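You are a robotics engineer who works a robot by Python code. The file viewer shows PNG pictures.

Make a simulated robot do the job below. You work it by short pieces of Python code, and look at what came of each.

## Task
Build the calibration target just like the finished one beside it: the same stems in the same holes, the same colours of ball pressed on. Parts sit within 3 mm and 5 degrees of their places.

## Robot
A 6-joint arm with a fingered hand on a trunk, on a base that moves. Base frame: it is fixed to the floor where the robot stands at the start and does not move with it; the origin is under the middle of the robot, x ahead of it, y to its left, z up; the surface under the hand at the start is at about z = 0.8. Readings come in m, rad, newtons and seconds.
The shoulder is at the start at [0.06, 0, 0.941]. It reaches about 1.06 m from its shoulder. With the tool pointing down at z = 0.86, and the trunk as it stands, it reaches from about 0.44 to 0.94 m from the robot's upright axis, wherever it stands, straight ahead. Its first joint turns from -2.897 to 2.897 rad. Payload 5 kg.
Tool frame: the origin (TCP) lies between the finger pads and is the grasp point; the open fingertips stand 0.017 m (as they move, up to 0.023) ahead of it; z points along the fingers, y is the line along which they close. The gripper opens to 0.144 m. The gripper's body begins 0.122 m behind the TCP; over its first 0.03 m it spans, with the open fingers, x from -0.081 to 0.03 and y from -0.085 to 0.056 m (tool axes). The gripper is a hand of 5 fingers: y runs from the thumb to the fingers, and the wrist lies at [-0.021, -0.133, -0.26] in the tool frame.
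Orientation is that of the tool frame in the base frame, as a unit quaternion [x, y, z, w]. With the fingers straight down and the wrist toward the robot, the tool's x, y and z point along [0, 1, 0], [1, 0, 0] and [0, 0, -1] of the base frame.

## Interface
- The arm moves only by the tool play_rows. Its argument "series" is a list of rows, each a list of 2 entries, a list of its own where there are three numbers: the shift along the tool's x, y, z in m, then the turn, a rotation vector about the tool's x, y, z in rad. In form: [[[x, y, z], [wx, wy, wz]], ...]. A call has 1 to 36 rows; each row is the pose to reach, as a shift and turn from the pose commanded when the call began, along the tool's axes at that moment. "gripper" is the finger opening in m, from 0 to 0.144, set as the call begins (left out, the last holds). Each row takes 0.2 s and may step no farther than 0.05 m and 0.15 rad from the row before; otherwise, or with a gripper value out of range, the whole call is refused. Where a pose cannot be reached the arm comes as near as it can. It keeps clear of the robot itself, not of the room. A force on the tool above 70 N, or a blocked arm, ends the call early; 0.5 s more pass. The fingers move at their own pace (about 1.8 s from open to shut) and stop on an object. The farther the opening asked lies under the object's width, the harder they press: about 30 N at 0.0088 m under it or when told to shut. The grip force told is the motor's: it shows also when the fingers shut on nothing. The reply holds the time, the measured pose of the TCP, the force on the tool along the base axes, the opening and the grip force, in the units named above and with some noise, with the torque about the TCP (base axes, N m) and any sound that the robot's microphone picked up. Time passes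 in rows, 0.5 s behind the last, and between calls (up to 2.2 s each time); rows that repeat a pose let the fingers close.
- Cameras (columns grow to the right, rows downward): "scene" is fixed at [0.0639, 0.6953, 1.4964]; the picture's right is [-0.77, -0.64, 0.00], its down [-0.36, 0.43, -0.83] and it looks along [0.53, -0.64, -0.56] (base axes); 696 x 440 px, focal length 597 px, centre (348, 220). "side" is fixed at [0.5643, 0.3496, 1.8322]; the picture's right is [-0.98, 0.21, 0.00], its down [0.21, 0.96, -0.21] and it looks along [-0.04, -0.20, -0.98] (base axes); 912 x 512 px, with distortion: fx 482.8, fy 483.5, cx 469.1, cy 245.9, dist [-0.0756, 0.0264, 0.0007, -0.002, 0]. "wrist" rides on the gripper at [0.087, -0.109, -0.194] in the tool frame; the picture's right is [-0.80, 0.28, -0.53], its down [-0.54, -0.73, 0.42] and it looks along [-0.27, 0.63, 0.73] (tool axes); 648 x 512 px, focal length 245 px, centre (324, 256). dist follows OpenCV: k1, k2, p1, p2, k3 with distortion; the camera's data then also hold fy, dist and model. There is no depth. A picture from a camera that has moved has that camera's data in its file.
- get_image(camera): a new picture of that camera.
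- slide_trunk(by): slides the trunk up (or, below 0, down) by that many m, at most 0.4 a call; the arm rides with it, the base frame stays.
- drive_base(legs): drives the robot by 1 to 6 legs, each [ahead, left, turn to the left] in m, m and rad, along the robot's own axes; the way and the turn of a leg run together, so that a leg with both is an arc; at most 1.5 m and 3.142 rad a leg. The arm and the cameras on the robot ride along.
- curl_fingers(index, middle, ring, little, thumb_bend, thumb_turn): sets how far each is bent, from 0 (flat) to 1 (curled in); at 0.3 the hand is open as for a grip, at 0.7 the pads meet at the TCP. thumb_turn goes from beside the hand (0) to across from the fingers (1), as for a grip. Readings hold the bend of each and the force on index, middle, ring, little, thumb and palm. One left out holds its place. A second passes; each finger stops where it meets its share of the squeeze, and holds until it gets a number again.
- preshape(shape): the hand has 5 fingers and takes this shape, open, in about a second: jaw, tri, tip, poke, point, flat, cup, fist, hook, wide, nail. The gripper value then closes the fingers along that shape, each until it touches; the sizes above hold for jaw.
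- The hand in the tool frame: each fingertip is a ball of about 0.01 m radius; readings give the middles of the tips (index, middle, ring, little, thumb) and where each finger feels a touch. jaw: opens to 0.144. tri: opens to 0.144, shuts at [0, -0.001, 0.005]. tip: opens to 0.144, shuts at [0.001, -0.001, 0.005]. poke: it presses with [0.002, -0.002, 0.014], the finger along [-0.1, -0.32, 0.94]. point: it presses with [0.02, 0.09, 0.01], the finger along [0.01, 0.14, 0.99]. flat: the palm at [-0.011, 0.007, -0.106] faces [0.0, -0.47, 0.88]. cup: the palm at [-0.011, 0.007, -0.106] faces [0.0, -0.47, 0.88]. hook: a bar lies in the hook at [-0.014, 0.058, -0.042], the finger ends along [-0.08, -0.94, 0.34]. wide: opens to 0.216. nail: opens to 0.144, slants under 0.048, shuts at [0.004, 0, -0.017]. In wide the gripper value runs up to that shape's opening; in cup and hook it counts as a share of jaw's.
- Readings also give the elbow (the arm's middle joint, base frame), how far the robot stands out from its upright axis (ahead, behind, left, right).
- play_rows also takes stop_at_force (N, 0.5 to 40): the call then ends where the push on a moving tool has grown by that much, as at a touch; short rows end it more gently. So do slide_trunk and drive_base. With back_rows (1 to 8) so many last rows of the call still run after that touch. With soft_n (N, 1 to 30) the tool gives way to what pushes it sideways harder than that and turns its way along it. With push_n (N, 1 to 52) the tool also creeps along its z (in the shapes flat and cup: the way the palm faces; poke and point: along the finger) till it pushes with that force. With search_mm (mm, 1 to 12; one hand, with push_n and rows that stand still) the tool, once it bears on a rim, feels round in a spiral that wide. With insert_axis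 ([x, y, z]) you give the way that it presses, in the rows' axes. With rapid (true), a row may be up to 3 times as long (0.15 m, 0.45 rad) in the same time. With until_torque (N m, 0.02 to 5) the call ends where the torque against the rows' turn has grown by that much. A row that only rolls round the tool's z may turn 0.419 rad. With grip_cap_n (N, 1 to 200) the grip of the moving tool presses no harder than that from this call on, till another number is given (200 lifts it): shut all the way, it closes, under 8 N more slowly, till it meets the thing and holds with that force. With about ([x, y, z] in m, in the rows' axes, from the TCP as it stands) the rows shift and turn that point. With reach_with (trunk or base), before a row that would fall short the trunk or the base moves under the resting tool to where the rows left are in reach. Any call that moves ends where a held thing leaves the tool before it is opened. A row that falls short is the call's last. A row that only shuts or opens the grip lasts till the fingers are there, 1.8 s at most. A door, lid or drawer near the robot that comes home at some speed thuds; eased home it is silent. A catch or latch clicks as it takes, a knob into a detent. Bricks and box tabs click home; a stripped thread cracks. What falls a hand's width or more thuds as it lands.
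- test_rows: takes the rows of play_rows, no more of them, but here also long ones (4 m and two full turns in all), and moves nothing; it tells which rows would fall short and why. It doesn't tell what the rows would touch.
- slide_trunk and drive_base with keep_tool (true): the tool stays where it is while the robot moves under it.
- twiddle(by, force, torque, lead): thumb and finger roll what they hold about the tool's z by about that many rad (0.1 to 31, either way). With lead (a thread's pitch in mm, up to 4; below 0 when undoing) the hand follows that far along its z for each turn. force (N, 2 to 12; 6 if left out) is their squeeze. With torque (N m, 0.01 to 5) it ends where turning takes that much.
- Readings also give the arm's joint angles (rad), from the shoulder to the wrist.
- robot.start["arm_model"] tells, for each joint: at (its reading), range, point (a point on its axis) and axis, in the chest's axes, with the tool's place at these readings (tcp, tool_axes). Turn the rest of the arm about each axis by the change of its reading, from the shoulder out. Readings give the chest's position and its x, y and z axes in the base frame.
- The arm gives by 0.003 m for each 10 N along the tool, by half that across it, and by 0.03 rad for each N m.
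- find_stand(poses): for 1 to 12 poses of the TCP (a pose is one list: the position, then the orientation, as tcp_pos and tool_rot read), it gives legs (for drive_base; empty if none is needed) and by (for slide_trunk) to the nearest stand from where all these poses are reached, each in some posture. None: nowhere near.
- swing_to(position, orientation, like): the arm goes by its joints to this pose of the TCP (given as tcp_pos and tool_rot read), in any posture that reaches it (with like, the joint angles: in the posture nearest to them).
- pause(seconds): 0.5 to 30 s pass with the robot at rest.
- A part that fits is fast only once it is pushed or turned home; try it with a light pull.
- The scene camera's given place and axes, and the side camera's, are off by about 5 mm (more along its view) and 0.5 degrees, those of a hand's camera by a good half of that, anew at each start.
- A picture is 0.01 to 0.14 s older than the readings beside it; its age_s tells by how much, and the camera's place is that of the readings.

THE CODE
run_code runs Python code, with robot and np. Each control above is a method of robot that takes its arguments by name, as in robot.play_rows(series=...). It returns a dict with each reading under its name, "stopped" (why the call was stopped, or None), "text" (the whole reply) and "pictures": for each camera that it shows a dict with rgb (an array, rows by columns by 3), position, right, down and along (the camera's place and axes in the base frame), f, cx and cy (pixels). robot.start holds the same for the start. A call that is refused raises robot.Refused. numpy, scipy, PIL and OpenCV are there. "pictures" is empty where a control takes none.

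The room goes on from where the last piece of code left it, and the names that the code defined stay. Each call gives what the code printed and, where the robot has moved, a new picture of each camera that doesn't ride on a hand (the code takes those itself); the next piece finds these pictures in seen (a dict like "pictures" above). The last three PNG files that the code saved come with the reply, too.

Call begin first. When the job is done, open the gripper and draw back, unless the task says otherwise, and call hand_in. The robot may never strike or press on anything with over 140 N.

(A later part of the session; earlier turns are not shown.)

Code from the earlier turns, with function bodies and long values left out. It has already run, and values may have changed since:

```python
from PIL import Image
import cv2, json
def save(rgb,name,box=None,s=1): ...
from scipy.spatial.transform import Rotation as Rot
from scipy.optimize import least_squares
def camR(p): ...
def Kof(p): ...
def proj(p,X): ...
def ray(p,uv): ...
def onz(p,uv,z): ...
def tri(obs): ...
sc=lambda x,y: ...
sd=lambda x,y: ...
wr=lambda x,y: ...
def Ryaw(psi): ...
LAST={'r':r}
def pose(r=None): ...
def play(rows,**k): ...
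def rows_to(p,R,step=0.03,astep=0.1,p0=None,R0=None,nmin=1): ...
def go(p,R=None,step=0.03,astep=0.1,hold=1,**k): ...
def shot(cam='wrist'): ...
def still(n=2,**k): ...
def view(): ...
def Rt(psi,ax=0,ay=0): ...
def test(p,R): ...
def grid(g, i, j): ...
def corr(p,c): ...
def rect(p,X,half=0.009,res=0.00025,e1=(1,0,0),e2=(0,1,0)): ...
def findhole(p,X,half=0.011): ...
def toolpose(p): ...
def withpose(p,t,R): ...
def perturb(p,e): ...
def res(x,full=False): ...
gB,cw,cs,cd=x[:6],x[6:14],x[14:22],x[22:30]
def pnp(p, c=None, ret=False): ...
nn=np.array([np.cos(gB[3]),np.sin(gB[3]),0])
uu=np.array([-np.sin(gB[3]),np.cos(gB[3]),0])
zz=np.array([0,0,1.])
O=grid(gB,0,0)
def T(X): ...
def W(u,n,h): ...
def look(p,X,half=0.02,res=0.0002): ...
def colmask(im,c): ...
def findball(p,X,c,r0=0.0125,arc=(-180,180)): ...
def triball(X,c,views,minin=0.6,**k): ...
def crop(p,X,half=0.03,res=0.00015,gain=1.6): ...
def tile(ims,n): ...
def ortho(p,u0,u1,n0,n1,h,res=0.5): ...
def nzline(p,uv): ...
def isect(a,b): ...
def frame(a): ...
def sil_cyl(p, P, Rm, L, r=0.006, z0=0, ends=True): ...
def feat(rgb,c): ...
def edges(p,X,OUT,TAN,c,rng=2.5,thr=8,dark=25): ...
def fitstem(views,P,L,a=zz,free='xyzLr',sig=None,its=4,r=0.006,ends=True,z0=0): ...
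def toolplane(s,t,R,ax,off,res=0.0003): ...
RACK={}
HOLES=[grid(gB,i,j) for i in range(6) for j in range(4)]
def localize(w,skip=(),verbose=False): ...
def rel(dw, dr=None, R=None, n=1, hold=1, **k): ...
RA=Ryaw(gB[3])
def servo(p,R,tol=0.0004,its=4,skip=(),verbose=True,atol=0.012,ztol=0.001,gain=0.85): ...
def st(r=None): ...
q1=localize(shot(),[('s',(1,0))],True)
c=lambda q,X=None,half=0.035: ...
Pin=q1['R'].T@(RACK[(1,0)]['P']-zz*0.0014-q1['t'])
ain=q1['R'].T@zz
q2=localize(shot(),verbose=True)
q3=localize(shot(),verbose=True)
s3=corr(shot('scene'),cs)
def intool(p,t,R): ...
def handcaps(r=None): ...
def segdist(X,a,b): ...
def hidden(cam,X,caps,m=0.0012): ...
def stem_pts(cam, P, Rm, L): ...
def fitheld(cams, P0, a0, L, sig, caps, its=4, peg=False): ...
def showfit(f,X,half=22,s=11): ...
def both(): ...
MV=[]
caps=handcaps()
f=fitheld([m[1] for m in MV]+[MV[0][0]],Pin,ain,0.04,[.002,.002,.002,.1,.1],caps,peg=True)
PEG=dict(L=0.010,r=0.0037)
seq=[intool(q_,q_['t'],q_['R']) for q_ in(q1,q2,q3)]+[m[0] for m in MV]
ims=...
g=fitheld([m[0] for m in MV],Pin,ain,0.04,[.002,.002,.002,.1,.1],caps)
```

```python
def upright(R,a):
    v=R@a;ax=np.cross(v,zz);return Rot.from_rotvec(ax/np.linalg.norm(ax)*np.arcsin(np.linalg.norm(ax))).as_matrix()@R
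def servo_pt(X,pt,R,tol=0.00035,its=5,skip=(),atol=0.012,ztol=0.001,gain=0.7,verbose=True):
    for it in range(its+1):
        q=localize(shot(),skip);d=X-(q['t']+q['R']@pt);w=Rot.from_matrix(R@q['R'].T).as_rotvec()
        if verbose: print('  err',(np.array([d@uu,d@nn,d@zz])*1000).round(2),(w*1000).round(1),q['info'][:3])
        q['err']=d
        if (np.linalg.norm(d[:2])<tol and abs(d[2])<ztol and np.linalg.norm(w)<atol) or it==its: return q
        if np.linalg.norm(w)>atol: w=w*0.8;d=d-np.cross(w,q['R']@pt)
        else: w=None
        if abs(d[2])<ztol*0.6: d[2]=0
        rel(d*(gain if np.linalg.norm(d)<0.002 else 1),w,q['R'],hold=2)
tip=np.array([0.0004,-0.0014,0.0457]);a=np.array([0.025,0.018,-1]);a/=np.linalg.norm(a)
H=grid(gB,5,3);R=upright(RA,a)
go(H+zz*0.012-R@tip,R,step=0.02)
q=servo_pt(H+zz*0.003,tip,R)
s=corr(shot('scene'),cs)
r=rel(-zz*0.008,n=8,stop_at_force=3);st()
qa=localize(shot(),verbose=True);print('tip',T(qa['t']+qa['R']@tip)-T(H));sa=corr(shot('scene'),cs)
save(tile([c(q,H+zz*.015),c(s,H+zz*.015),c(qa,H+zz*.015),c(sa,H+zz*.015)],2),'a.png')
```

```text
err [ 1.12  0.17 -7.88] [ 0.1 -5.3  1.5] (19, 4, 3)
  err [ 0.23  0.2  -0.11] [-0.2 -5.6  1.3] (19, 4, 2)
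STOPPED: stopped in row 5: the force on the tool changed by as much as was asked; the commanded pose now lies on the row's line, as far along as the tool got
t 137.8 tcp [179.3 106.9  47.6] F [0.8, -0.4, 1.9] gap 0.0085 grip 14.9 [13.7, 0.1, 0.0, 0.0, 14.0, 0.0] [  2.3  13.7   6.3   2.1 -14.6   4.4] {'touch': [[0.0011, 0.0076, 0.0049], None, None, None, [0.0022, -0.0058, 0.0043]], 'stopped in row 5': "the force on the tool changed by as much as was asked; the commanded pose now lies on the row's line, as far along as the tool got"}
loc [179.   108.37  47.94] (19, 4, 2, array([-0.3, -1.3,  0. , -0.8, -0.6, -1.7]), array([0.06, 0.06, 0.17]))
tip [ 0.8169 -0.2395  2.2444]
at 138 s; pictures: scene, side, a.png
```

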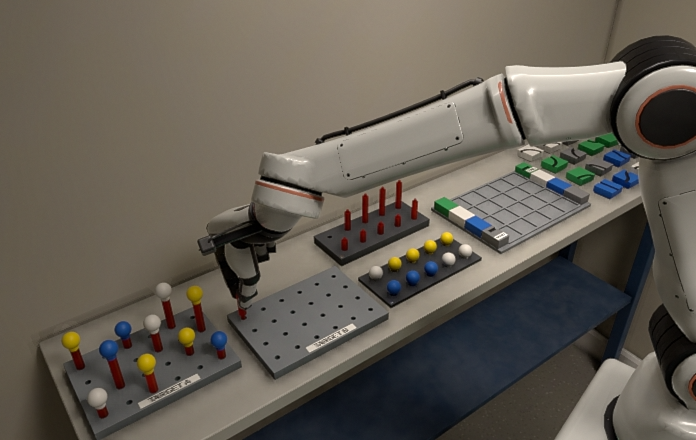

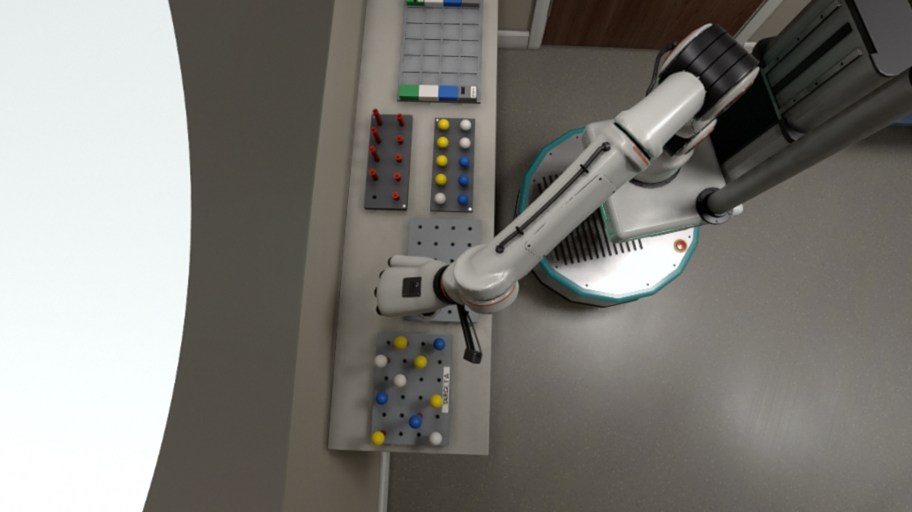

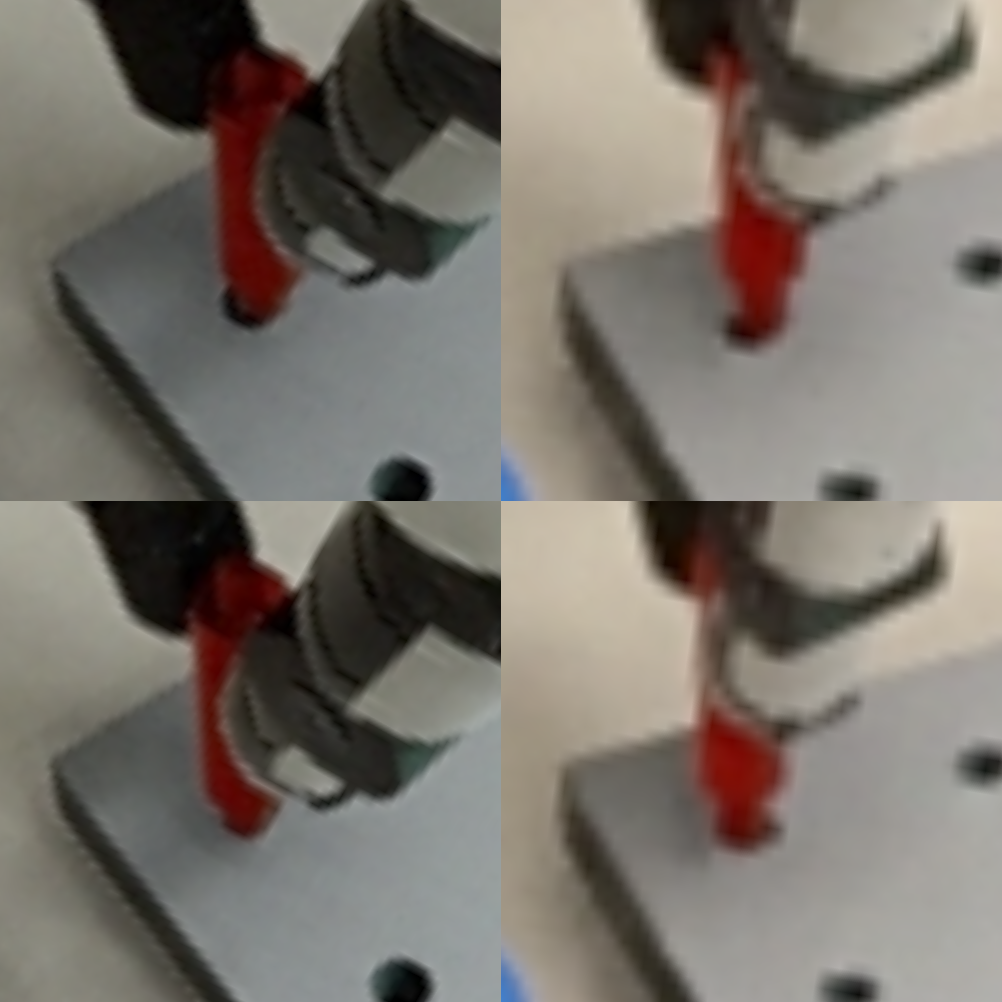

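```python
PEG=dict(L=0.011,r=0.0037)
ims=[]
r=still(3);st()
qb=localize(shot(),verbose=True);sb=corr(shot('scene'),cs)
for q_,s_ in((q,s),(qa,sa),(qb,sb)):
    cc=[intool(q_,q_['t'],q_['R']),intool(s_,q_['t'],q_['R'])]
    g=fitheld(cc,np.array([0.0007,-0.0014,0.0365]),f['a'],0.04,[.002,.001,.001,.02,.1],handcaps(),its=5)
    print(g['tip']*1000,g['a'],g['x'][:5]*1000,g['n'],round(g['med'],2),'tip-H',T(q_['t']+q_['R']@g['tip'])-T(H),'axis',q_['R']@g['a']@np.c_[uu,nn]);ims+=showfit(g,np.array([0,0,0.02]),s=11)
save(tile(ims[0::2]+ims[1::2],3),'a.png')
```

```text
t 138.5 tcp [178.5 107.8  47.7] F [-0.05, -0.2, 1.48] gap 0.0093 grip 15.2 [13.4, 0.1, 0.0, 0.0, 13.2, 0.0] [  2.3  13.7   6.3   2.1 -14.6   4.4] {'touch': [[0.0004, 0.0078, 0.0047], None, None, None, [0.002, -0.0063, 0.0041]]}
loc [178.48 107.75  48.  ] (19, 5, 2, array([ 0.2,  0.1, -0.2,  1.4,  0.7, -0.3]), array([0.05, 0.06, 0.17]))
[-0.2124 -3.1182 43.9886] [ 0.0567  0.0061 -0.9984] [  0.2686  -1.8897  -3.469   -7.4771 -17.4396] [59, 53] 0.19 tip-H [-0.8809 -1.941   4.7858] axis [ 0.0329 -0.0063]
[ 2.1824 -3.6318 43.2351] [ 0.0452  0.0126 -0.9989] [ 2.1714 -2.1272 -4.245  -1.0516 -5.9882] [63, 58] 0.15 tip-H [ 2.5413 -2.5016  4.723 ] axis [ 0.0206 -0.0005]
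[ 2.7186 -4.034  42.7285] [ 0.0222  0.0385 -0.999 ] [ 1.7155 -1.412  -4.7563 24.9408 17.0882] [63, 58] 0.21 tip-H [ 2.5662 -3.5138  5.3002] axis [-0.0029  0.0251]
at 139 s; pictures: scene, side, a.png
```

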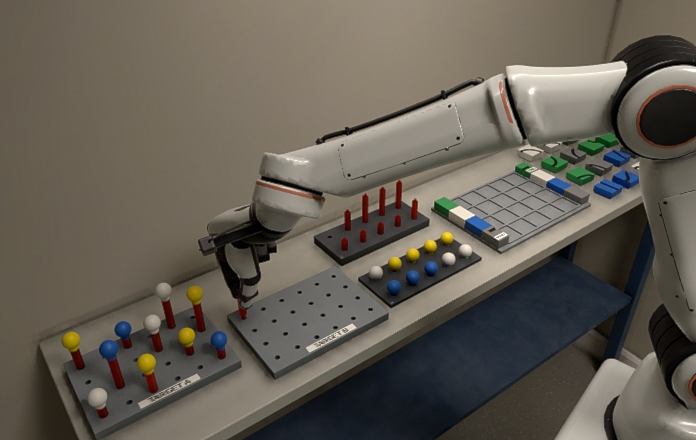

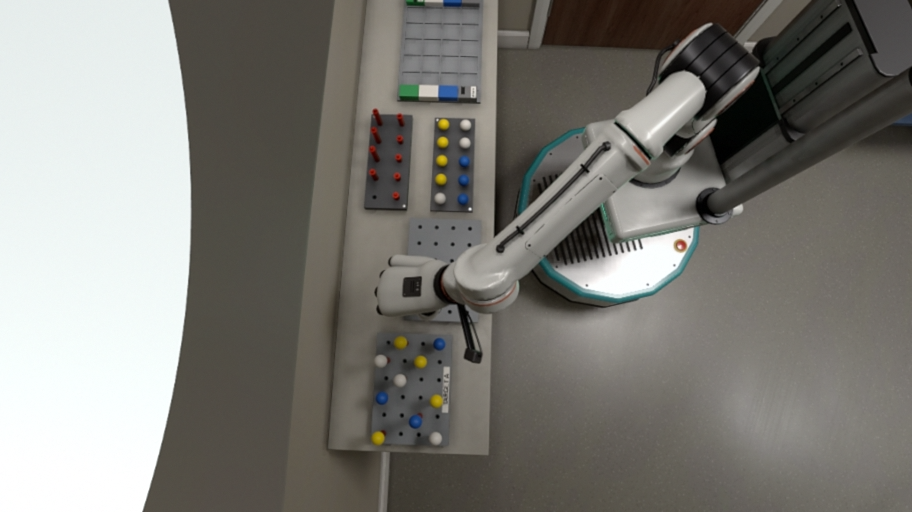

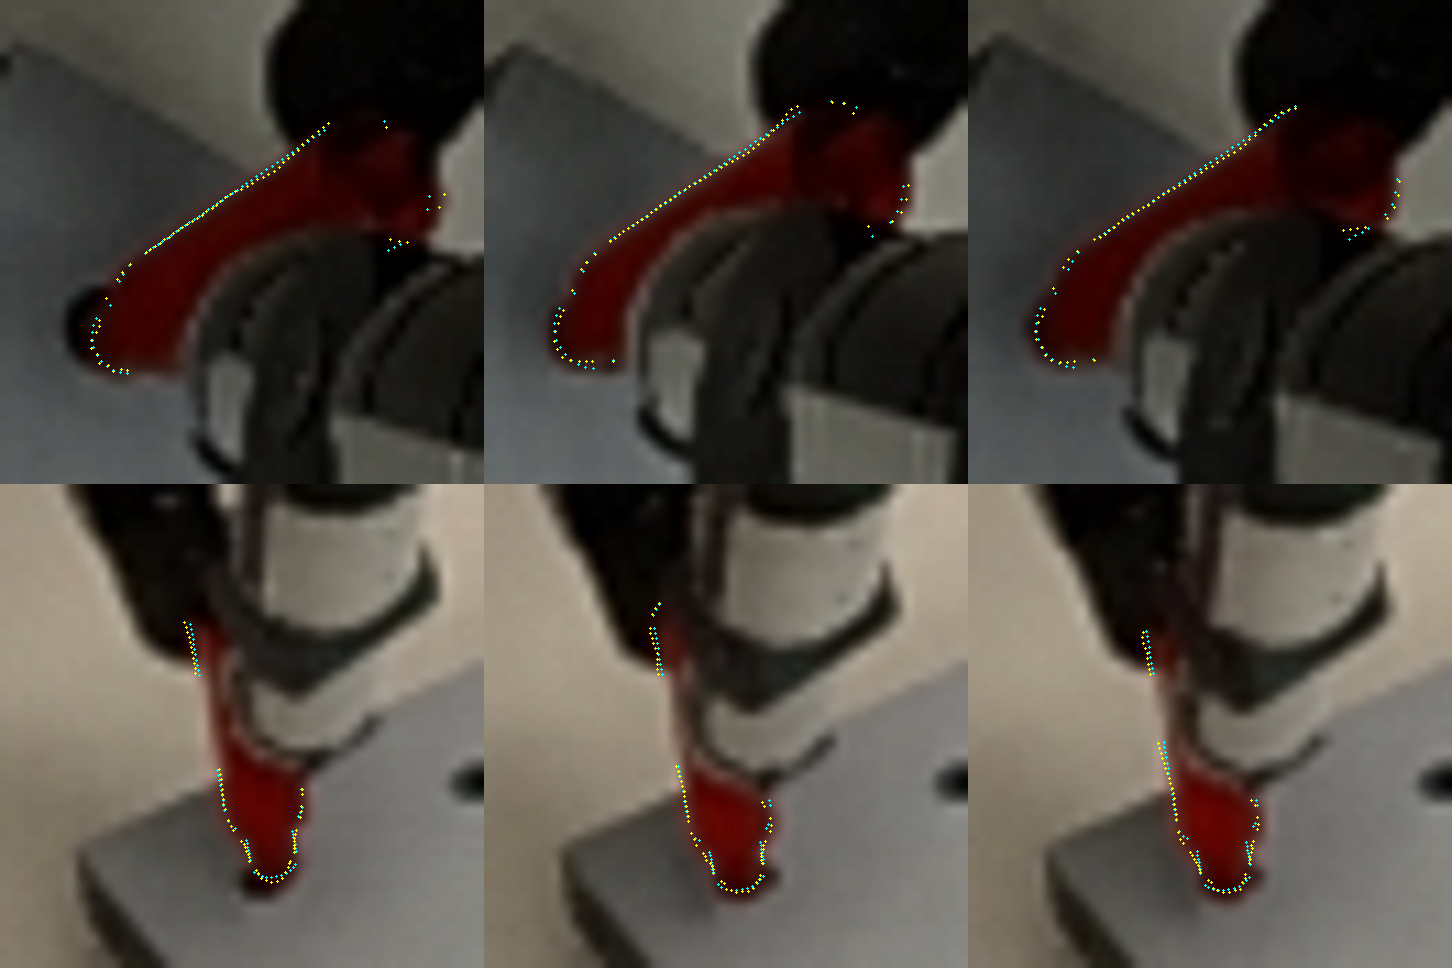

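```python
def ov(p,H,half=0.016,X=None,rr=(0.0043,),gain=1.6,n=500):
    X=H+zz*0.006 if X is None else X
    res=2*half/n;im=crop(p,X,half,res,gain).copy();_,s,e1,e2=look(p,X,half,res)
    v=np.cross(e1,e2)
    for r_ in rr:
        a=np.linspace(0,2*np.pi,36);C=H+r_*np.c_[np.cos(a),np.sin(a),0*a];d=C-p['position'];Y=p['position']+d*(((X-p['position'])@v)/(d@v))[:,None]-X
        for y in Y: cv2.circle(im,(int((y@e1+half)/res),int((y@e2+half)/res)),1,(0,255,0),-1)
    return im
save(tile([ov(q,H),ov(qa,H),ov(qb,H),ov(s,H),ov(sa,H),ov(sb,H)],3),'a.png')
```

```text
at 139 s; pictures: a.png
```

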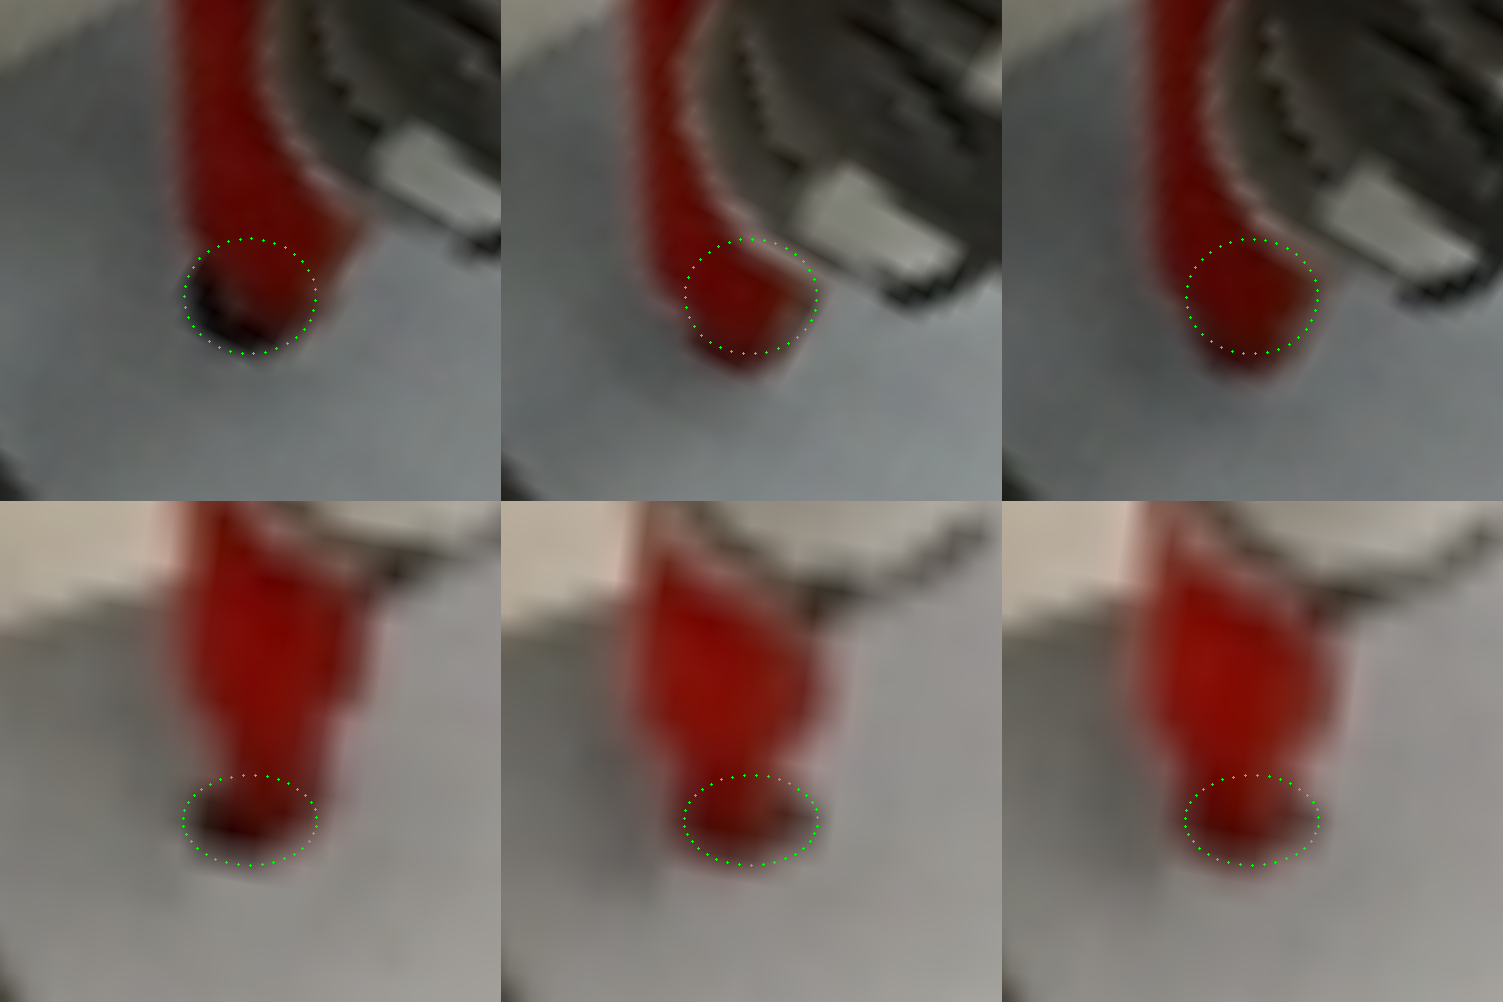

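```python
def luma(rgb): return (rgb.astype(np.float32)@np.array([.299,.587,.114],np.float32))
def ledges(p,X,OUT,TAN,c,rng=2.5,thr=14,sign=None):
    U=proj(p,X);Tn=proj(p,X+TAN*1e-4)-U;N=np.c_[-Tn[:,1],Tn[:,0]];N/=np.linalg.norm(N,axis=1)[:,None]
    N*=np.sign(((proj(p,X+OUT*1e-4)-U)*N).sum(1))[:,None]
    s=np.arange(-rng-1,rng+1.01,0.1);xy=(U[:,None,:]+N[:,None,:]*s[None,:,None]).astype(np.float32)
    f=cv2.remap(luma(p['rgb']),xy[...,0],xy[...,1],cv2.INTER_CUBIC)
    d=f[:,14:]-f[:,:-14];d=np.abs(d) if sign is None else d*sign
    k=d.argmax(1);w=d.max(1);sk=s[7:-7]
    dd=np.clip(d-0.6*w[:,None],0,None)*(np.abs(np.arange(d.shape[1])[None]-k[:,None])<10);off=(dd*sk).sum(1)/(dd.sum(1)+1e-9)
    Ue=U+N*off[:,None];F=feat(p['rgb'],c)
    sm=lambda o:cv2.remap(F,(Ue+N*o).astype(np.float32)[:,None,0],(Ue+N*o).astype(np.float32)[:,None,1],cv2.INTER_LINEAR)[:,0]
    ok=(w>thr)&(k>0)&(k<d.shape[1]-1)
    if c!='w': ok&=(sm(-1.5)-sm(1.5)>12)
    return Ue,N,ok
def fitheld(cams,P0,a0,L,sig,caps,its=4,peg=False):
    a0=a0/np.linalg.norm(a0);e1=np.array([1.,0,0]);e1-=a0*(a0@e1);e1/=np.linalg.norm(e1);Rm=np.c_[e1,np.cross(a0,e1),a0]
    piv=P0+a0*((0.0045-P0[2])/a0[2]);x=np.zeros(9)
    def tr(x,Y): return piv+x[:3]+(Y-piv)@Rot.from_rotvec([x[3],x[4],0]).as_matrix().T
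    def model(x,e,r,z,part):
        return tr(x,P0+(e*(r+x[6]*(part>0))[:,None]+np.outer(z-x[5]*(part==2),[0,0,1]))@Rm.T)
    for it in range(its):
        D=[]
        for p in cams:
            e,r,z,tan,part=stem_pts(p,P0,Rm,L);X=model(x,e,r,z,part);Ue,N,ok=ledges(p,X,e@Rm.T,tan@Rm.T,'r',rng=3 if it<2 else 1.5,sign=1)
            ok&=~hidden(p,X,caps)
            if ok.sum()>3: D.append((p,e[ok],r[ok],z[ok],part[ok],Ue[ok],N[ok]))
        def rs(x): return np.concatenate([(((proj(p,model(x,e,r,z,part))-Ue)*N).sum(1)+x[7+(p['f']>400)]*1000)/0.25 for p,e,r,z,part,Ue,N in D]+[x/np.r_[sig,[.003,.001] if peg else [1e-5,1e-5],.0001,.0001]])
        so=least_squares(rs,x,loss='soft_l1',x_scale=.001);x=so.x
    P=tr(x,P0[None])[0];a=Rot.from_rotvec([x[3],x[4],0]).as_matrix()@a0
    return dict(P=P,a=a,tip=P-a*(PEG['L']+x[5]),x=x,D=D,n=[len(d[1]) for d in D],med=np.median(np.abs(so.fun))*.25,sd=np.sqrt(np.diag(np.linalg.inv(so.jac.T@so.jac))),model=[(d[0],proj(d[0],model(x,*d[1:5])),d[5]) for d in D])
PEG=dict(L=0.010,r=0.0037)
for nm,cc in(('all',[m[1] for m in MV]+[m[0] for m in MV]),('scene',[m[1] for m in MV]),('wrist',[m[0] for m in MV])):
    g=fitheld(cc,Pin,ain,0.04,[.002,.002,.002,.1,.1],caps,peg=True);print(nm,g['P']*1000,g['tip']*1000,g['a'],g['x']*1000,g['med'])
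    if nm=='all': save(tile(showfit(g,np.array([0,0,0.02]),s=8),5),'a.png')
r=rel(zz*0.012,n=3,hold=2);st()
for k in range(3): r=still(10);st()
```

```text
all [ 0.7093 -1.4452 35.9864] [ 0.6034 -1.541  46.779 ] [ 0.0098  0.0089 -0.9999] [  0.7744  -0.4949  -1.0237  16.7547 -13.0665   0.7935  -0.2391   0.2079  -0.0283] 0.11918883459770684
scene [ 0.6634 -1.4634 35.96  ] [ 0.5171 -1.5887 46.7441] [ 0.0136  0.0116 -0.9998] [  0.8505  -0.4236  -1.0477  19.5053 -16.8187   0.7858  -0.2031   0.      -0.0332] 0.09894143220476495
wrist [ 0.6419 -1.2245 36.4885] [ 0.5952 -1.3797 47.5789] [ 0.0042  0.014  -0.9999] [ 0.5251 -0.1079 -0.521  21.8683 -7.4698  1.0916 -0.403   0.1577  0.    ] 0.1545310028279266
t 139.6 tcp [179.7 108.3  59.3] F [-0.21, -0.18, -0.01] gap 0.0093 grip 15.6 [13.2, 0.0, 0.0, 0.0, 13.2, 0.1] [  2.3  13.7   6.3   2.1 -14.6   4.4] {'touch': [[0.0003, 0.0067, 0.0048], None, None, None, [0.0017, -0.0056, 0.0047]]}
t 141.7 tcp [179.7 108.3  59.2] F [-0.19, 0.11, -0.27] gap 0.0104 grip 15.6 [13.4, 0.0, 0.1, 0.0, 13.4, 0.0] [  1.6  12.7   4.3  -0.7 -16.    3.4] {'touch': [[0.0011, 0.0051, 0.0052], None, None, None, [0.0008, -0.0078, 0.0038]]}
t 143.8 tcp [179.7 108.3  59.2] F [0.13, -0.1, -0.16] gap 0.01 grip 15.1 [13.6, 0.0, 0.0, 0.0, 13.5, 0.1] [  1.6  12.7   4.3   1.1 -14.9   3.9] {'touch': [[0.0002, 0.0056, 0.0043], None, None, None, [0.0016, -0.008, 0.004]]}
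t 145.9 tcp [179.7 108.4  59.2] F [-0.11, 0.02, -0.05] gap 0.0099 grip 14.5 [13.7, 0.0, 0.1, 0.0, 13.5, 0.1] [  1.6  12.7   4.3   1.1 -14.9   3.9] {'touch': [[0.0008, 0.0067, 0.0052], None, None, None, [0.0028, -0.0074, 0.0041]]}
at 146 s; pictures: scene, side, a.png
```

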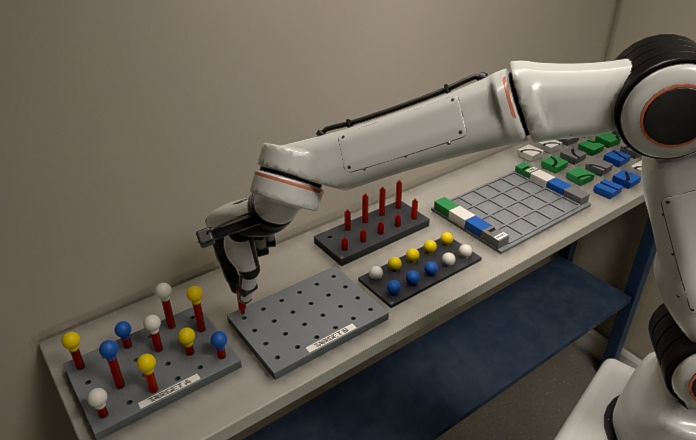

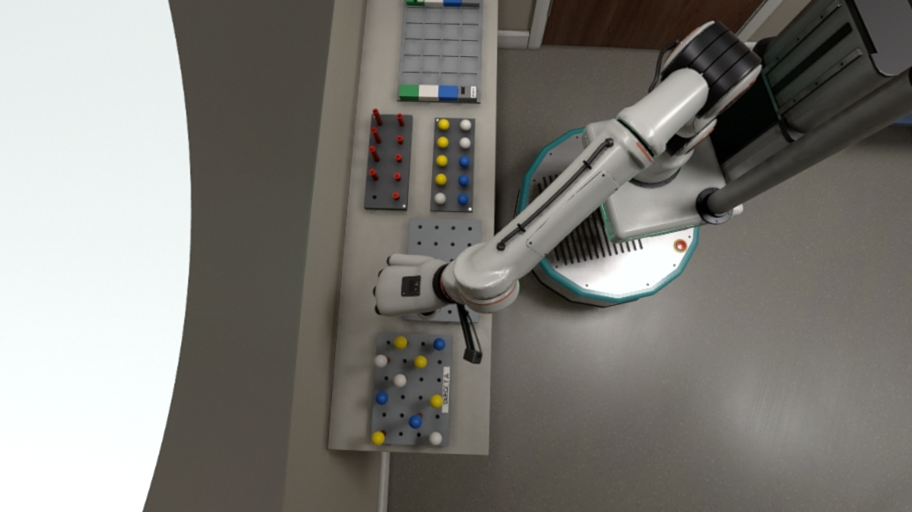

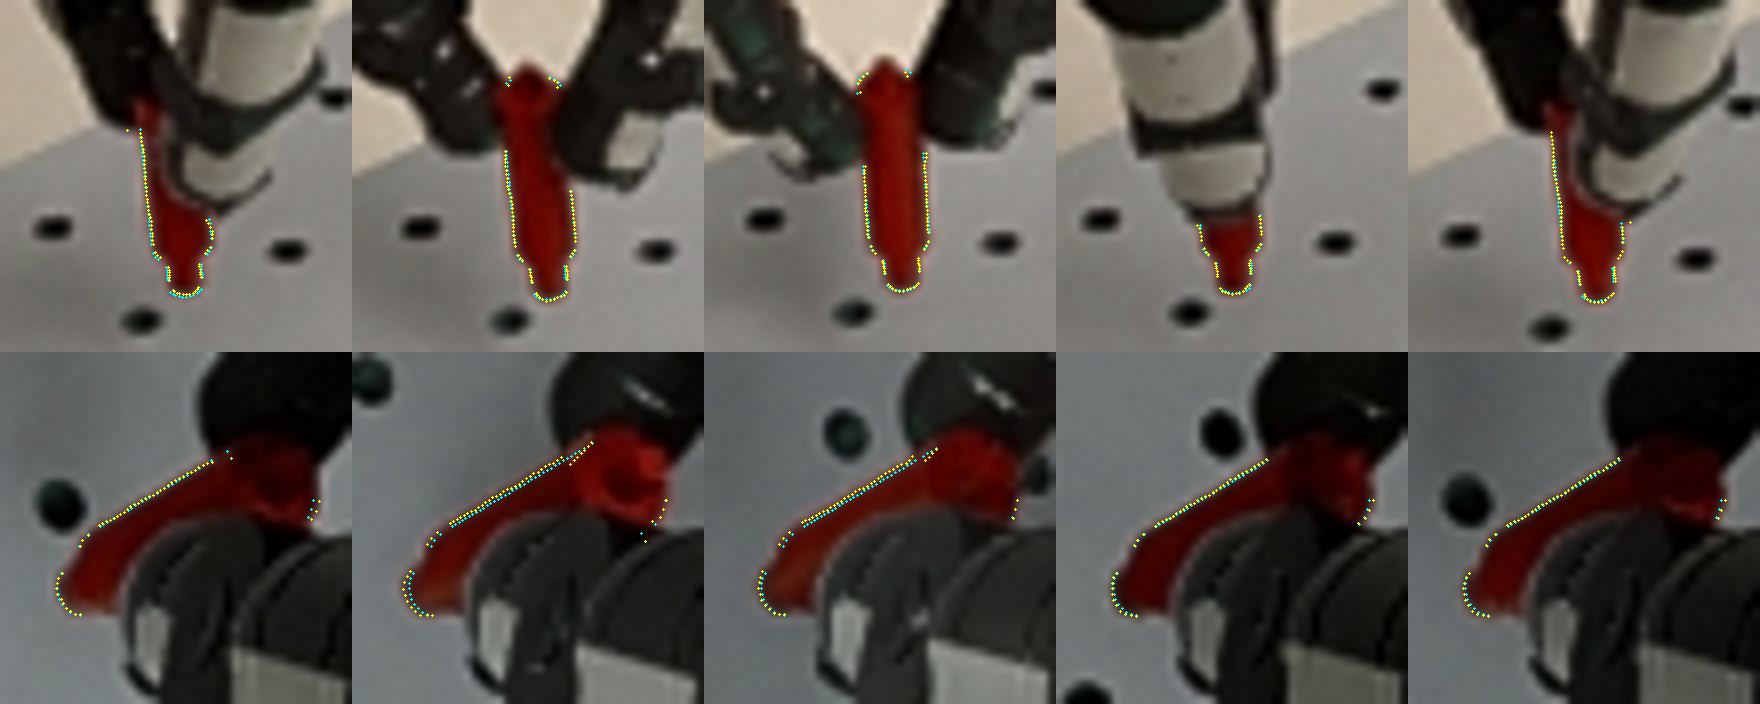

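```python
PEG=dict(L=0.011,r=0.0035)
Pest=np.array([0.0007,-0.0014,0.0363]);aest=np.array([0.01,0.01,-1.])
def wcam():
    w=shot();q=corr(w,cw);return intool(q,*toolpose(w))
def series(n,rows=2):
    for k in range(n):
        r=still(rows);p=wcam();g=fitheld([p],Pest,aest,0.04,[.003,.003,1e-5,.01,.03],handcaps())
        print(r['t'],(g['tip']*1000).round(2),g['a'][:2].round(3),r['finger_gap'],r['finger forces'][0],np.array(r['fingertips'])[[0,4]].ravel()*1000)
series(24,3)
```

```text
146.6 [ 0.94 -2.82 47.26] [0.004 0.045] 0.0099 13.6 [  1.6  12.7   4.3   1.1 -14.9   3.9]
147.3 [ 0.94 -2.79 47.26] [0.004 0.044] 0.0099 13.6 [  1.6  12.7   4.3   1.1 -14.9   3.9]
148.0 [ 0.88 -2.71 47.26] [0.005 0.043] 0.0099 13.6 [  1.6  12.7   4.3   1.1 -14.9   3.9]
148.9 [ 0.96 -2.81 47.26] [0.003 0.045] 0.01 13.5 [  1.6  12.7   4.3   1.1 -14.9   3.9]
149.6 [ 0.31 -2.35 47.27] [0.01  0.039] 0.01 13.8 [  1.6  12.7   4.3   0.6 -15.    4.5]
150.3 [ 0.18 -2.23 47.27] [0.013 0.034] 0.01 13.8 [  1.6  12.7   4.3   0.6 -15.    4.5]
151.0 [ 0.27 -2.27 47.27] [0.01  0.037] 0.01 13.9 [  1.6  12.7   4.3   0.6 -15.    4.5]
151.7 [ 0.27 -2.29 47.27] [0.011 0.036] 0.01 13.8 [  1.6  12.7   4.3   0.6 -15.    4.5]
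152.4 [ 0.26 -2.29 47.27] [0.011 0.038] 0.01 13.8 [  1.6  12.7   4.3   0.6 -15.    4.5]
153.1 [ 0.26 -2.28 47.27] [0.011 0.036] 0.01 13.9 [  1.6  12.7   4.3   0.6 -15.    4.5]
154.0 [ 0.23 -2.26 47.27] [0.012 0.035] 0.0099 13.8 [  1.6  12.7   4.3   0.6 -15.    4.5]
154.7 [ 0.65 -1.52 47.3 ] [0.011 0.013] 0.0088 13.6 [  1.6  12.7   4.3   0.7 -14.9   4.2]
155.4 [ 0.6  -1.43 47.3 ] [0.012 0.012] 0.0088 13.6 [  1.6  12.7   4.3   0.7 -14.9   4.2]
156.1 [ 0.67 -1.54 47.3 ] [0.011 0.014] 0.0088 13.5 [  1.6  12.7   4.3   0.7 -14.9   4.2]
156.8 [ 0.7  -1.49 47.3 ] [0.01  0.013] 0.0088 13.6 [  1.6  12.7   4.3   0.7 -14.9   4.2]
157.5 [ 0.65 -1.52 47.3 ] [0.011 0.013] 0.0088 13.6 [  1.6  12.7   4.3   0.7 -14.9   4.2]
158.2 [ 0.65 -1.53 47.3 ] [0.011 0.014] 0.0088 13.5 [  1.6  12.7   4.3   0.7 -14.9   4.2]
159.0 [ 0.6  -1.41 47.3 ] [0.012 0.011] 0.0088 13.5 [  1.6  12.7   4.3   0.7 -14.9   4.2]
159.7 [ 1.21 -1.92 47.29] [0.006 0.025] 0.0083 12.7 [  2.5  13.4   6.1   1.4 -14.    3.3]
160.4 [ 1.17 -1.85 47.29] [0.006 0.021] 0.0083 12.9 [  2.5  13.4   6.1   1.4 -14.    3.3]
161.1 [ 1.19 -1.95 47.29] [0.006 0.024] 0.0083 12.8 [  2.5  13.4   6.1   1.4 -14.    3.3]
161.8 [ 1.2  -1.92 47.29] [0.006 0.023] 0.0083 12.8 [  2.5  13.4   6.1   1.4 -14.    3.3]
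162.5 [ 1.06 -1.61 47.29] [0.009 0.017] 0.0083 12.8 [  2.5  13.4   6.1   1.4 -14.    3.3]
163.2 [ 1.2  -1.94 47.29] [0.006 0.024] 0.0083 12.9 [  2.5  13.4   6.1   1.4 -14.    3.3]
at 163 s; pictures: scene, side
```

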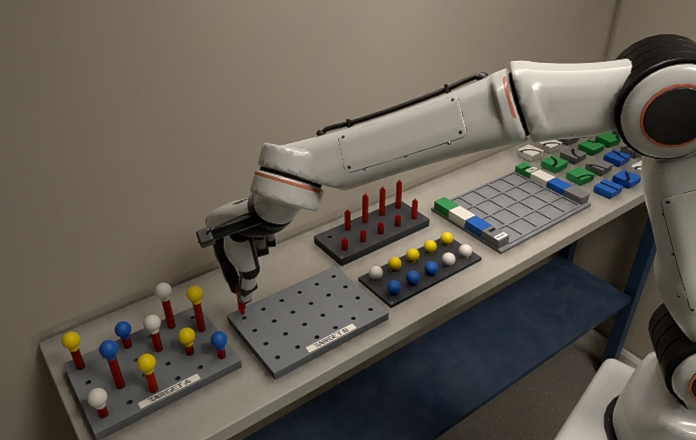

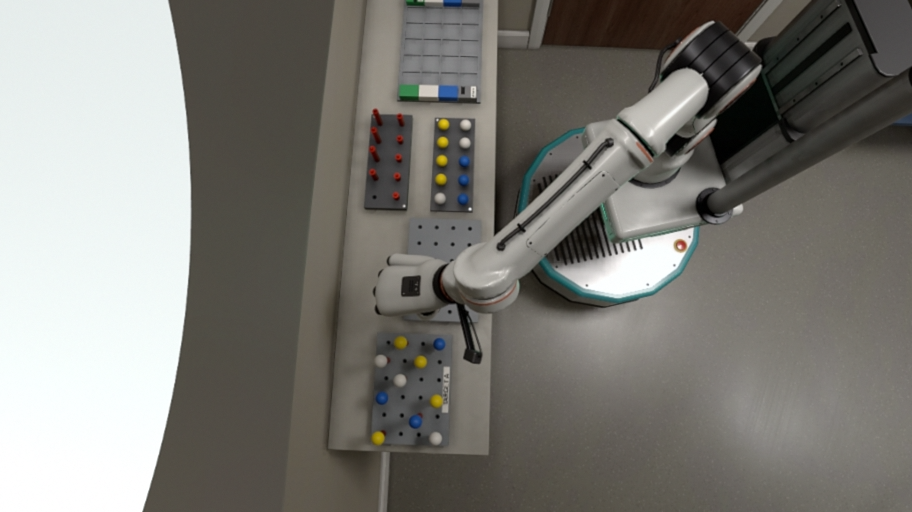

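```python
def nearhole(p,U,t,R):
    # True for image points that lie over one of B's holes (p is a camera in the tool frame)
    v=ray(p,U)@R.T;o=t+R@p['position'];X=o+v*((O[2]-o[2])/v[:,2])[:,None]
    return (np.linalg.norm(X[:,None]-np.array(HOLES)[None],axis=2)<0.0058).any(1)
_ledges=ledges
def ledges(p,X,OUT,TAN,c,**k):
    Ue,N,ok=_ledges(p,X,OUT,TAN,c,**k)
    if 'tR' in p and c=='r': ok&=~nearhole(p,Ue,*p['tR'])&~nearhole(p,proj(p,X),*p['tR'])
    return Ue,N,ok
def intool(p,t,R):
    q=dict(p);q['position']=R.T@(p['position']-t);q['right'],q['down'],q['along']=camR(p)@R;q['tR']=(t,R);return q
def measure(h,scene=True,sig=[.0015,.0015,1e-5,.015,.02]):
    q=localize(shot());cc=[intool(q,q['t'],q['R'])]
    if scene: q['s']=corr(shot('scene'),cs);cc.append(intool(q['s'],q['t'],q['R']))
    g=fitheld(cc,h['P'],h['a'],h['L'],sig,handcaps());q['g']=g;q['tip']=q['t']+q['R']@g['tip'];return q
def tv(d): return (np.array([d@uu,d@nn,d@zz])*1000).round(2)
HS=dict(P=np.array([0.0009,-0.0014,0.0363]),a=np.array([0.008,0.018,-1.]),L=0.04)
for k in range(5):
    q=measure(HS);d=H+zz*(0.012 if k<2 else 0.004)-q['tip'];print(k,tv(d),(q['g']['tip']*1000).round(2),q['g']['a'].round(3),q['g']['n'],(q['g']['sd'][:2]*1000).round(2))
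    HS['P']=q['g']['P'];HS['a']=q['g']['a']
    if k>=3 and np.linalg.norm(d[:2])<0.0004: break
    rel(d*[.8,.8,1],R=q['R'],hold=2)
save(tile(showfit(q['g'],np.array([0,0,0.03]))+[ov(q,H,n=483),ov(q['s'],H,n=483)],2),'a.png')
```

```text
0 [-1.48  0.66 -0.49] [ 1.14 -1.8  47.29] [ 0.007  0.025 -1.   ] [43, 54] [0.13 0.29]
1 [ 0.49  0.19 -0.06] [ 0.72 -1.86 47.27] [ 0.008  0.041 -0.999] [42, 52] [0.15 0.32]
2 [-0.03  0.19 -7.81] [ 0.81 -1.92 47.26] [ 0.005  0.046 -0.999] [40, 54] [0.15 0.32]
3 [-0.61  0.7  -0.52] [ 1.03 -2.52 47.23] [ 0.     0.06  -0.998] [36, 44] [0.13 0.31]
4 [ 0.16 -0.29  0.56] [ 1.15 -2.57 47.22] [-0.003  0.063 -0.998] [35, 46] [0.13 0.3 ]
at 166 s; pictures: scene, side, a.png
```

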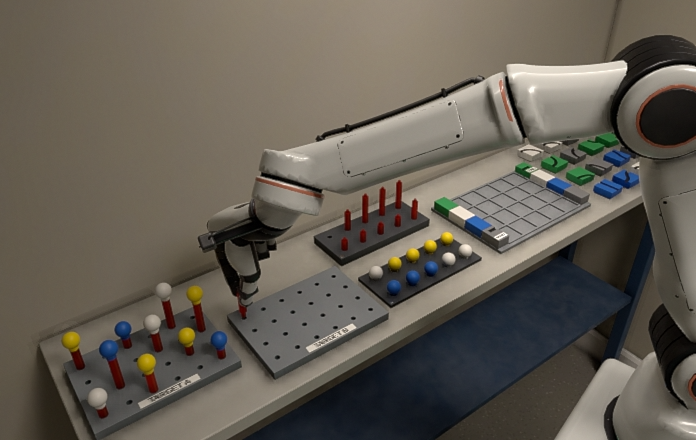

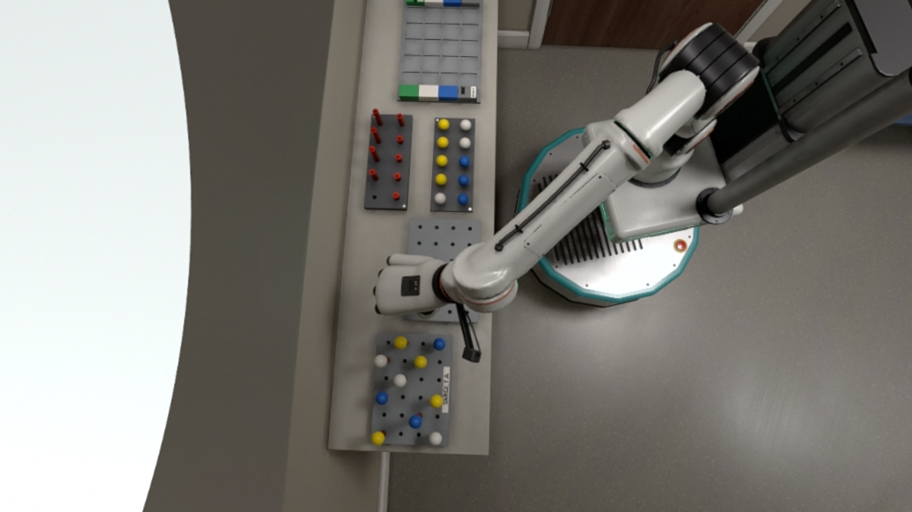

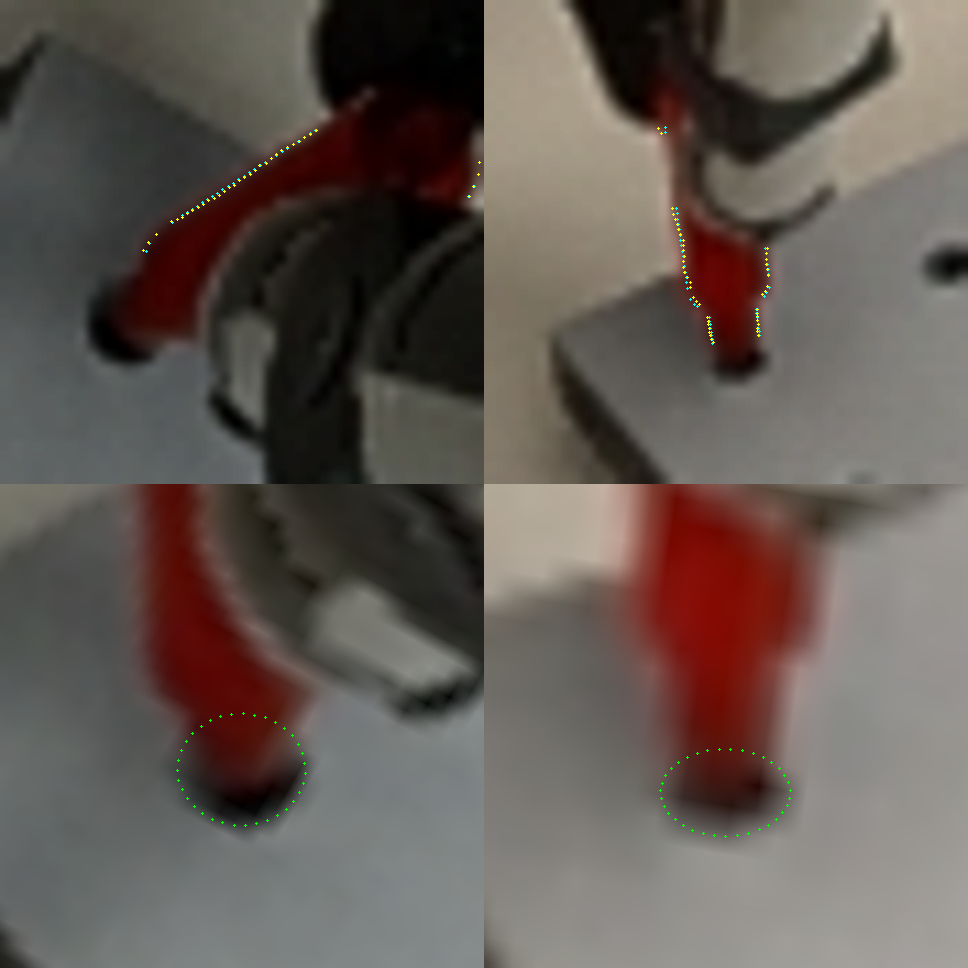

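```python
r=rel(-zz*0.009,n=6,R=q['R'],stop_at_force=3);st()
qa=localize(shot(),verbose=True);sa=corr(shot('scene'),cs);print('tip',T(qa['t']+qa['R']@q['g']['tip'])-T(H))
save(tile([ov(qa,H),ov(sa,H)],2),'a.png')
```

```text
t 167.6 tcp [177.4 109.7  41.3] F [0.4, -0.5, -0.1] gap 0.0083 grip 14.9 [13.2, 0.1, 0.0, 0.0, 13.1, 0.0] [  2.5  13.4   6.1   1.4 -14.    3.3] {'touch': [[0.0016, 0.0073, 0.0058], None, None, None, [0.0015, -0.0062, 0.0035]]}
loc [177.5  109.97  41.9 ] (20, 4, 2, array([-1.6, -0.7,  1.8, -0.2,  0.8, -2. ]), array([0.05, 0.06, 0.16]))
tip [ 0.0915  0.179  -5.3046]
at 168 s; pictures: scene, side, a.png
```

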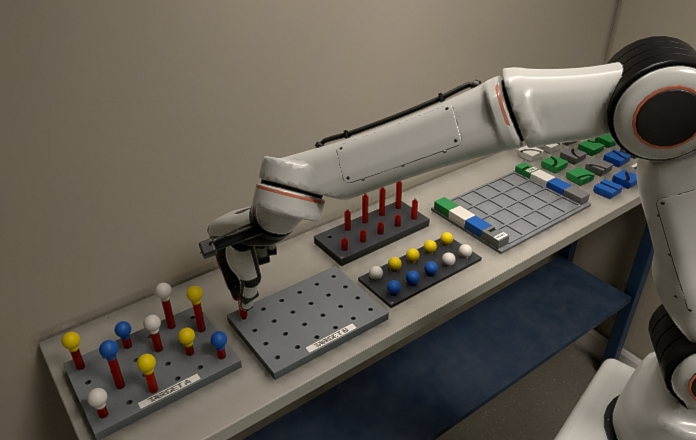

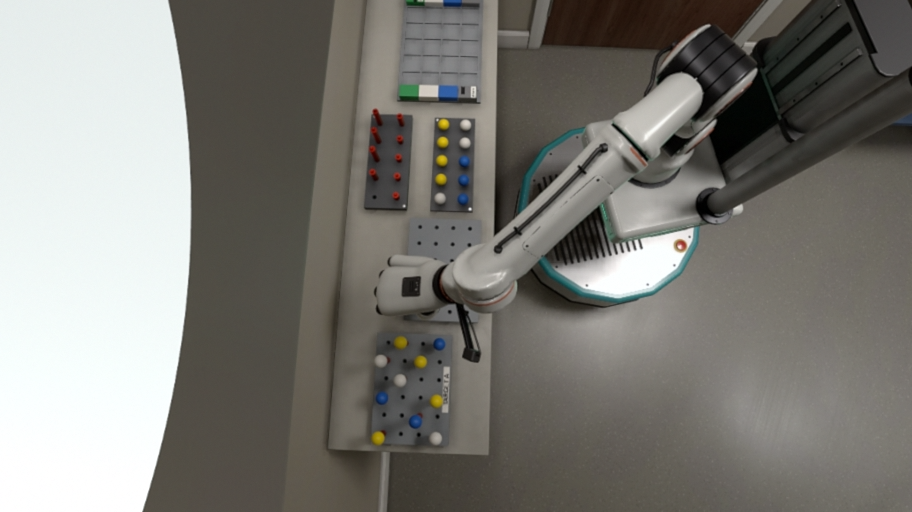

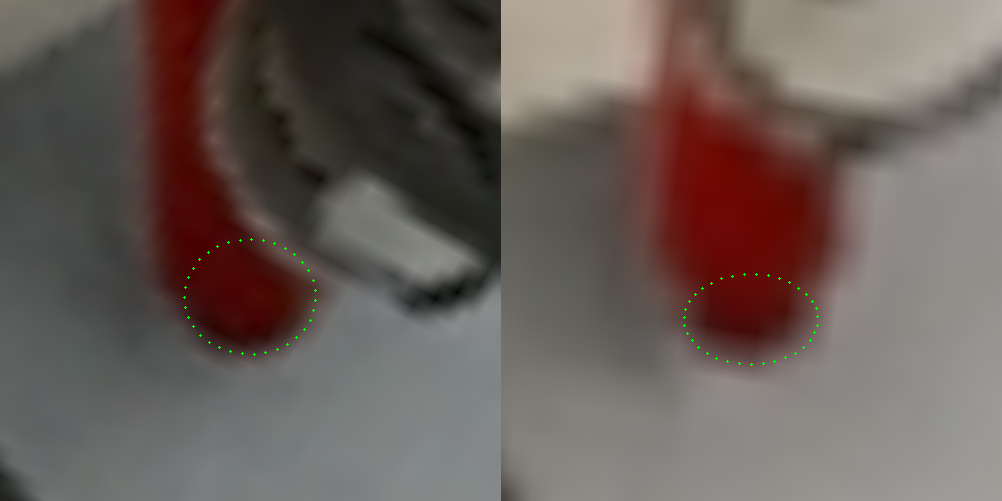

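```python
r=rel(uu*0.0006-nn*0.0013,hold=2);st()
for k in range(7):
    r=rel(-zz*0.0015,n=1,hold=3);qa=localize(shot());print(T(qa['t']).round(2),end=' ');st()
    if r['mean force'][2]>9: break
sa=corr(shot('scene'),cs)
save(tile([ov(qa,H),ov(sa,H)],2),'a.png')
```

```text
t 168.3 tcp [177.4 109.2  41.6] F [0.12, -0.29, 0.08] gap 0.0083 grip 15.1 [13.5, 0.1, 0.1, 0.0, 12.9, 0.1] [  2.5  13.4   6.1   1.4 -14.    3.3] {'touch': [[0.0003, 0.0072, 0.0042], None, None, None, [0.0016, -0.0057, 0.0039]]}
[177.67 108.64  40.1 ] t 169.2 tcp [177.5 107.6  40.3] F [0.64, -0.27, 0.01] gap 0.0099 grip 15.2 [14.0, 0.1, 0.1, 0.0, 13.4, 0.0] [  1.6  12.9   5.2   1.  -15.    3.6] {'touch': [[0.0008, 0.0055, 0.0053], None, None, None, [0.0015, -0.0061, 0.0036]]}
[178.08 108.73  38.85] t 170.1 tcp [177.1 108.6  37.5] F [0.37, -0.12, -0.15] gap 0.01 grip 15.1 [13.9, 0.0, 0.1, 0.0, 13.4, 0.0] [  1.6  12.9   5.2   1.  -15.    3.6] {'touch': [[0.0014, 0.0061, 0.0047], None, None, None, [0.0013, -0.0057, 0.0042]]}
[178.09 108.66  37.42] t 171.0 tcp [178.2 108.7  37.2] F [0.44, -0.25, -0.2] gap 0.01 grip 15.4 [13.9, 0.0, 0.1, 0.0, 13.4, 0.0] [  1.6  12.9   5.2   1.  -15.    3.6] {'touch': [[0.0013, 0.006, 0.0048], None, None, None, [0.0009, -0.0062, 0.0039]]}
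[178.43 108.85  36.06] t 171.9 tcp [178.2 108.5  35.6] F [0.36, -0.57, 0.16] gap 0.01 grip 14.9 [14.0, 0.0, 0.1, 0.0, 13.4, 0.0] [  1.6  12.9   5.2   1.  -15.    3.6] {'touch': [[0.0013, 0.0063, 0.0048], None, None, None, [0.0014, -0.0063, 0.0045]]}
[178.31 108.61  35.83] t 172.8 tcp [178.  108.2  35.2] F [0.99, 0.07, 2.8] gap 0.0103 grip 15.0 [14.7, 0.0, 0.0, 0.1, 13.9, 0.0] [  1.6  12.9   5.2   1.  -15.    3.6] {'touch': [[0.0012, 0.0057, 0.0046], None, None, None, [0.0009, -0.0064, 0.0035]]}
[178.75 108.9   35.48] t 173.7 tcp [179.2 108.9  35.8] F [-0.06, -0.28, 5.15] gap 0.0105 grip 15.0 [14.4, 0.1, 0.0, 0.1, 14.5, 0.0] [  1.6  12.9   5.2   1.  -15.    3.6] {'touch': [[0.0011, 0.0058, 0.0049], None, None, None, [0.0008, -0.0068, 0.0036]]}
[178.66 108.78  35.36] t 174.6 tcp [179.  108.8  35.7] F [0.14, -0.28, 7.08] gap 0.0106 grip 14.7 [15.0, 0.0, 0.1, 0.0, 14.8, 0.1] [  1.6  12.9   5.2   1.  -15.    3.6] {'touch': [[0.0017, 0.0057, 0.0057], None, None, None, [0.0013, -0.0068, 0.0044]]}
at 175 s; pictures: scene, side, a.png
```

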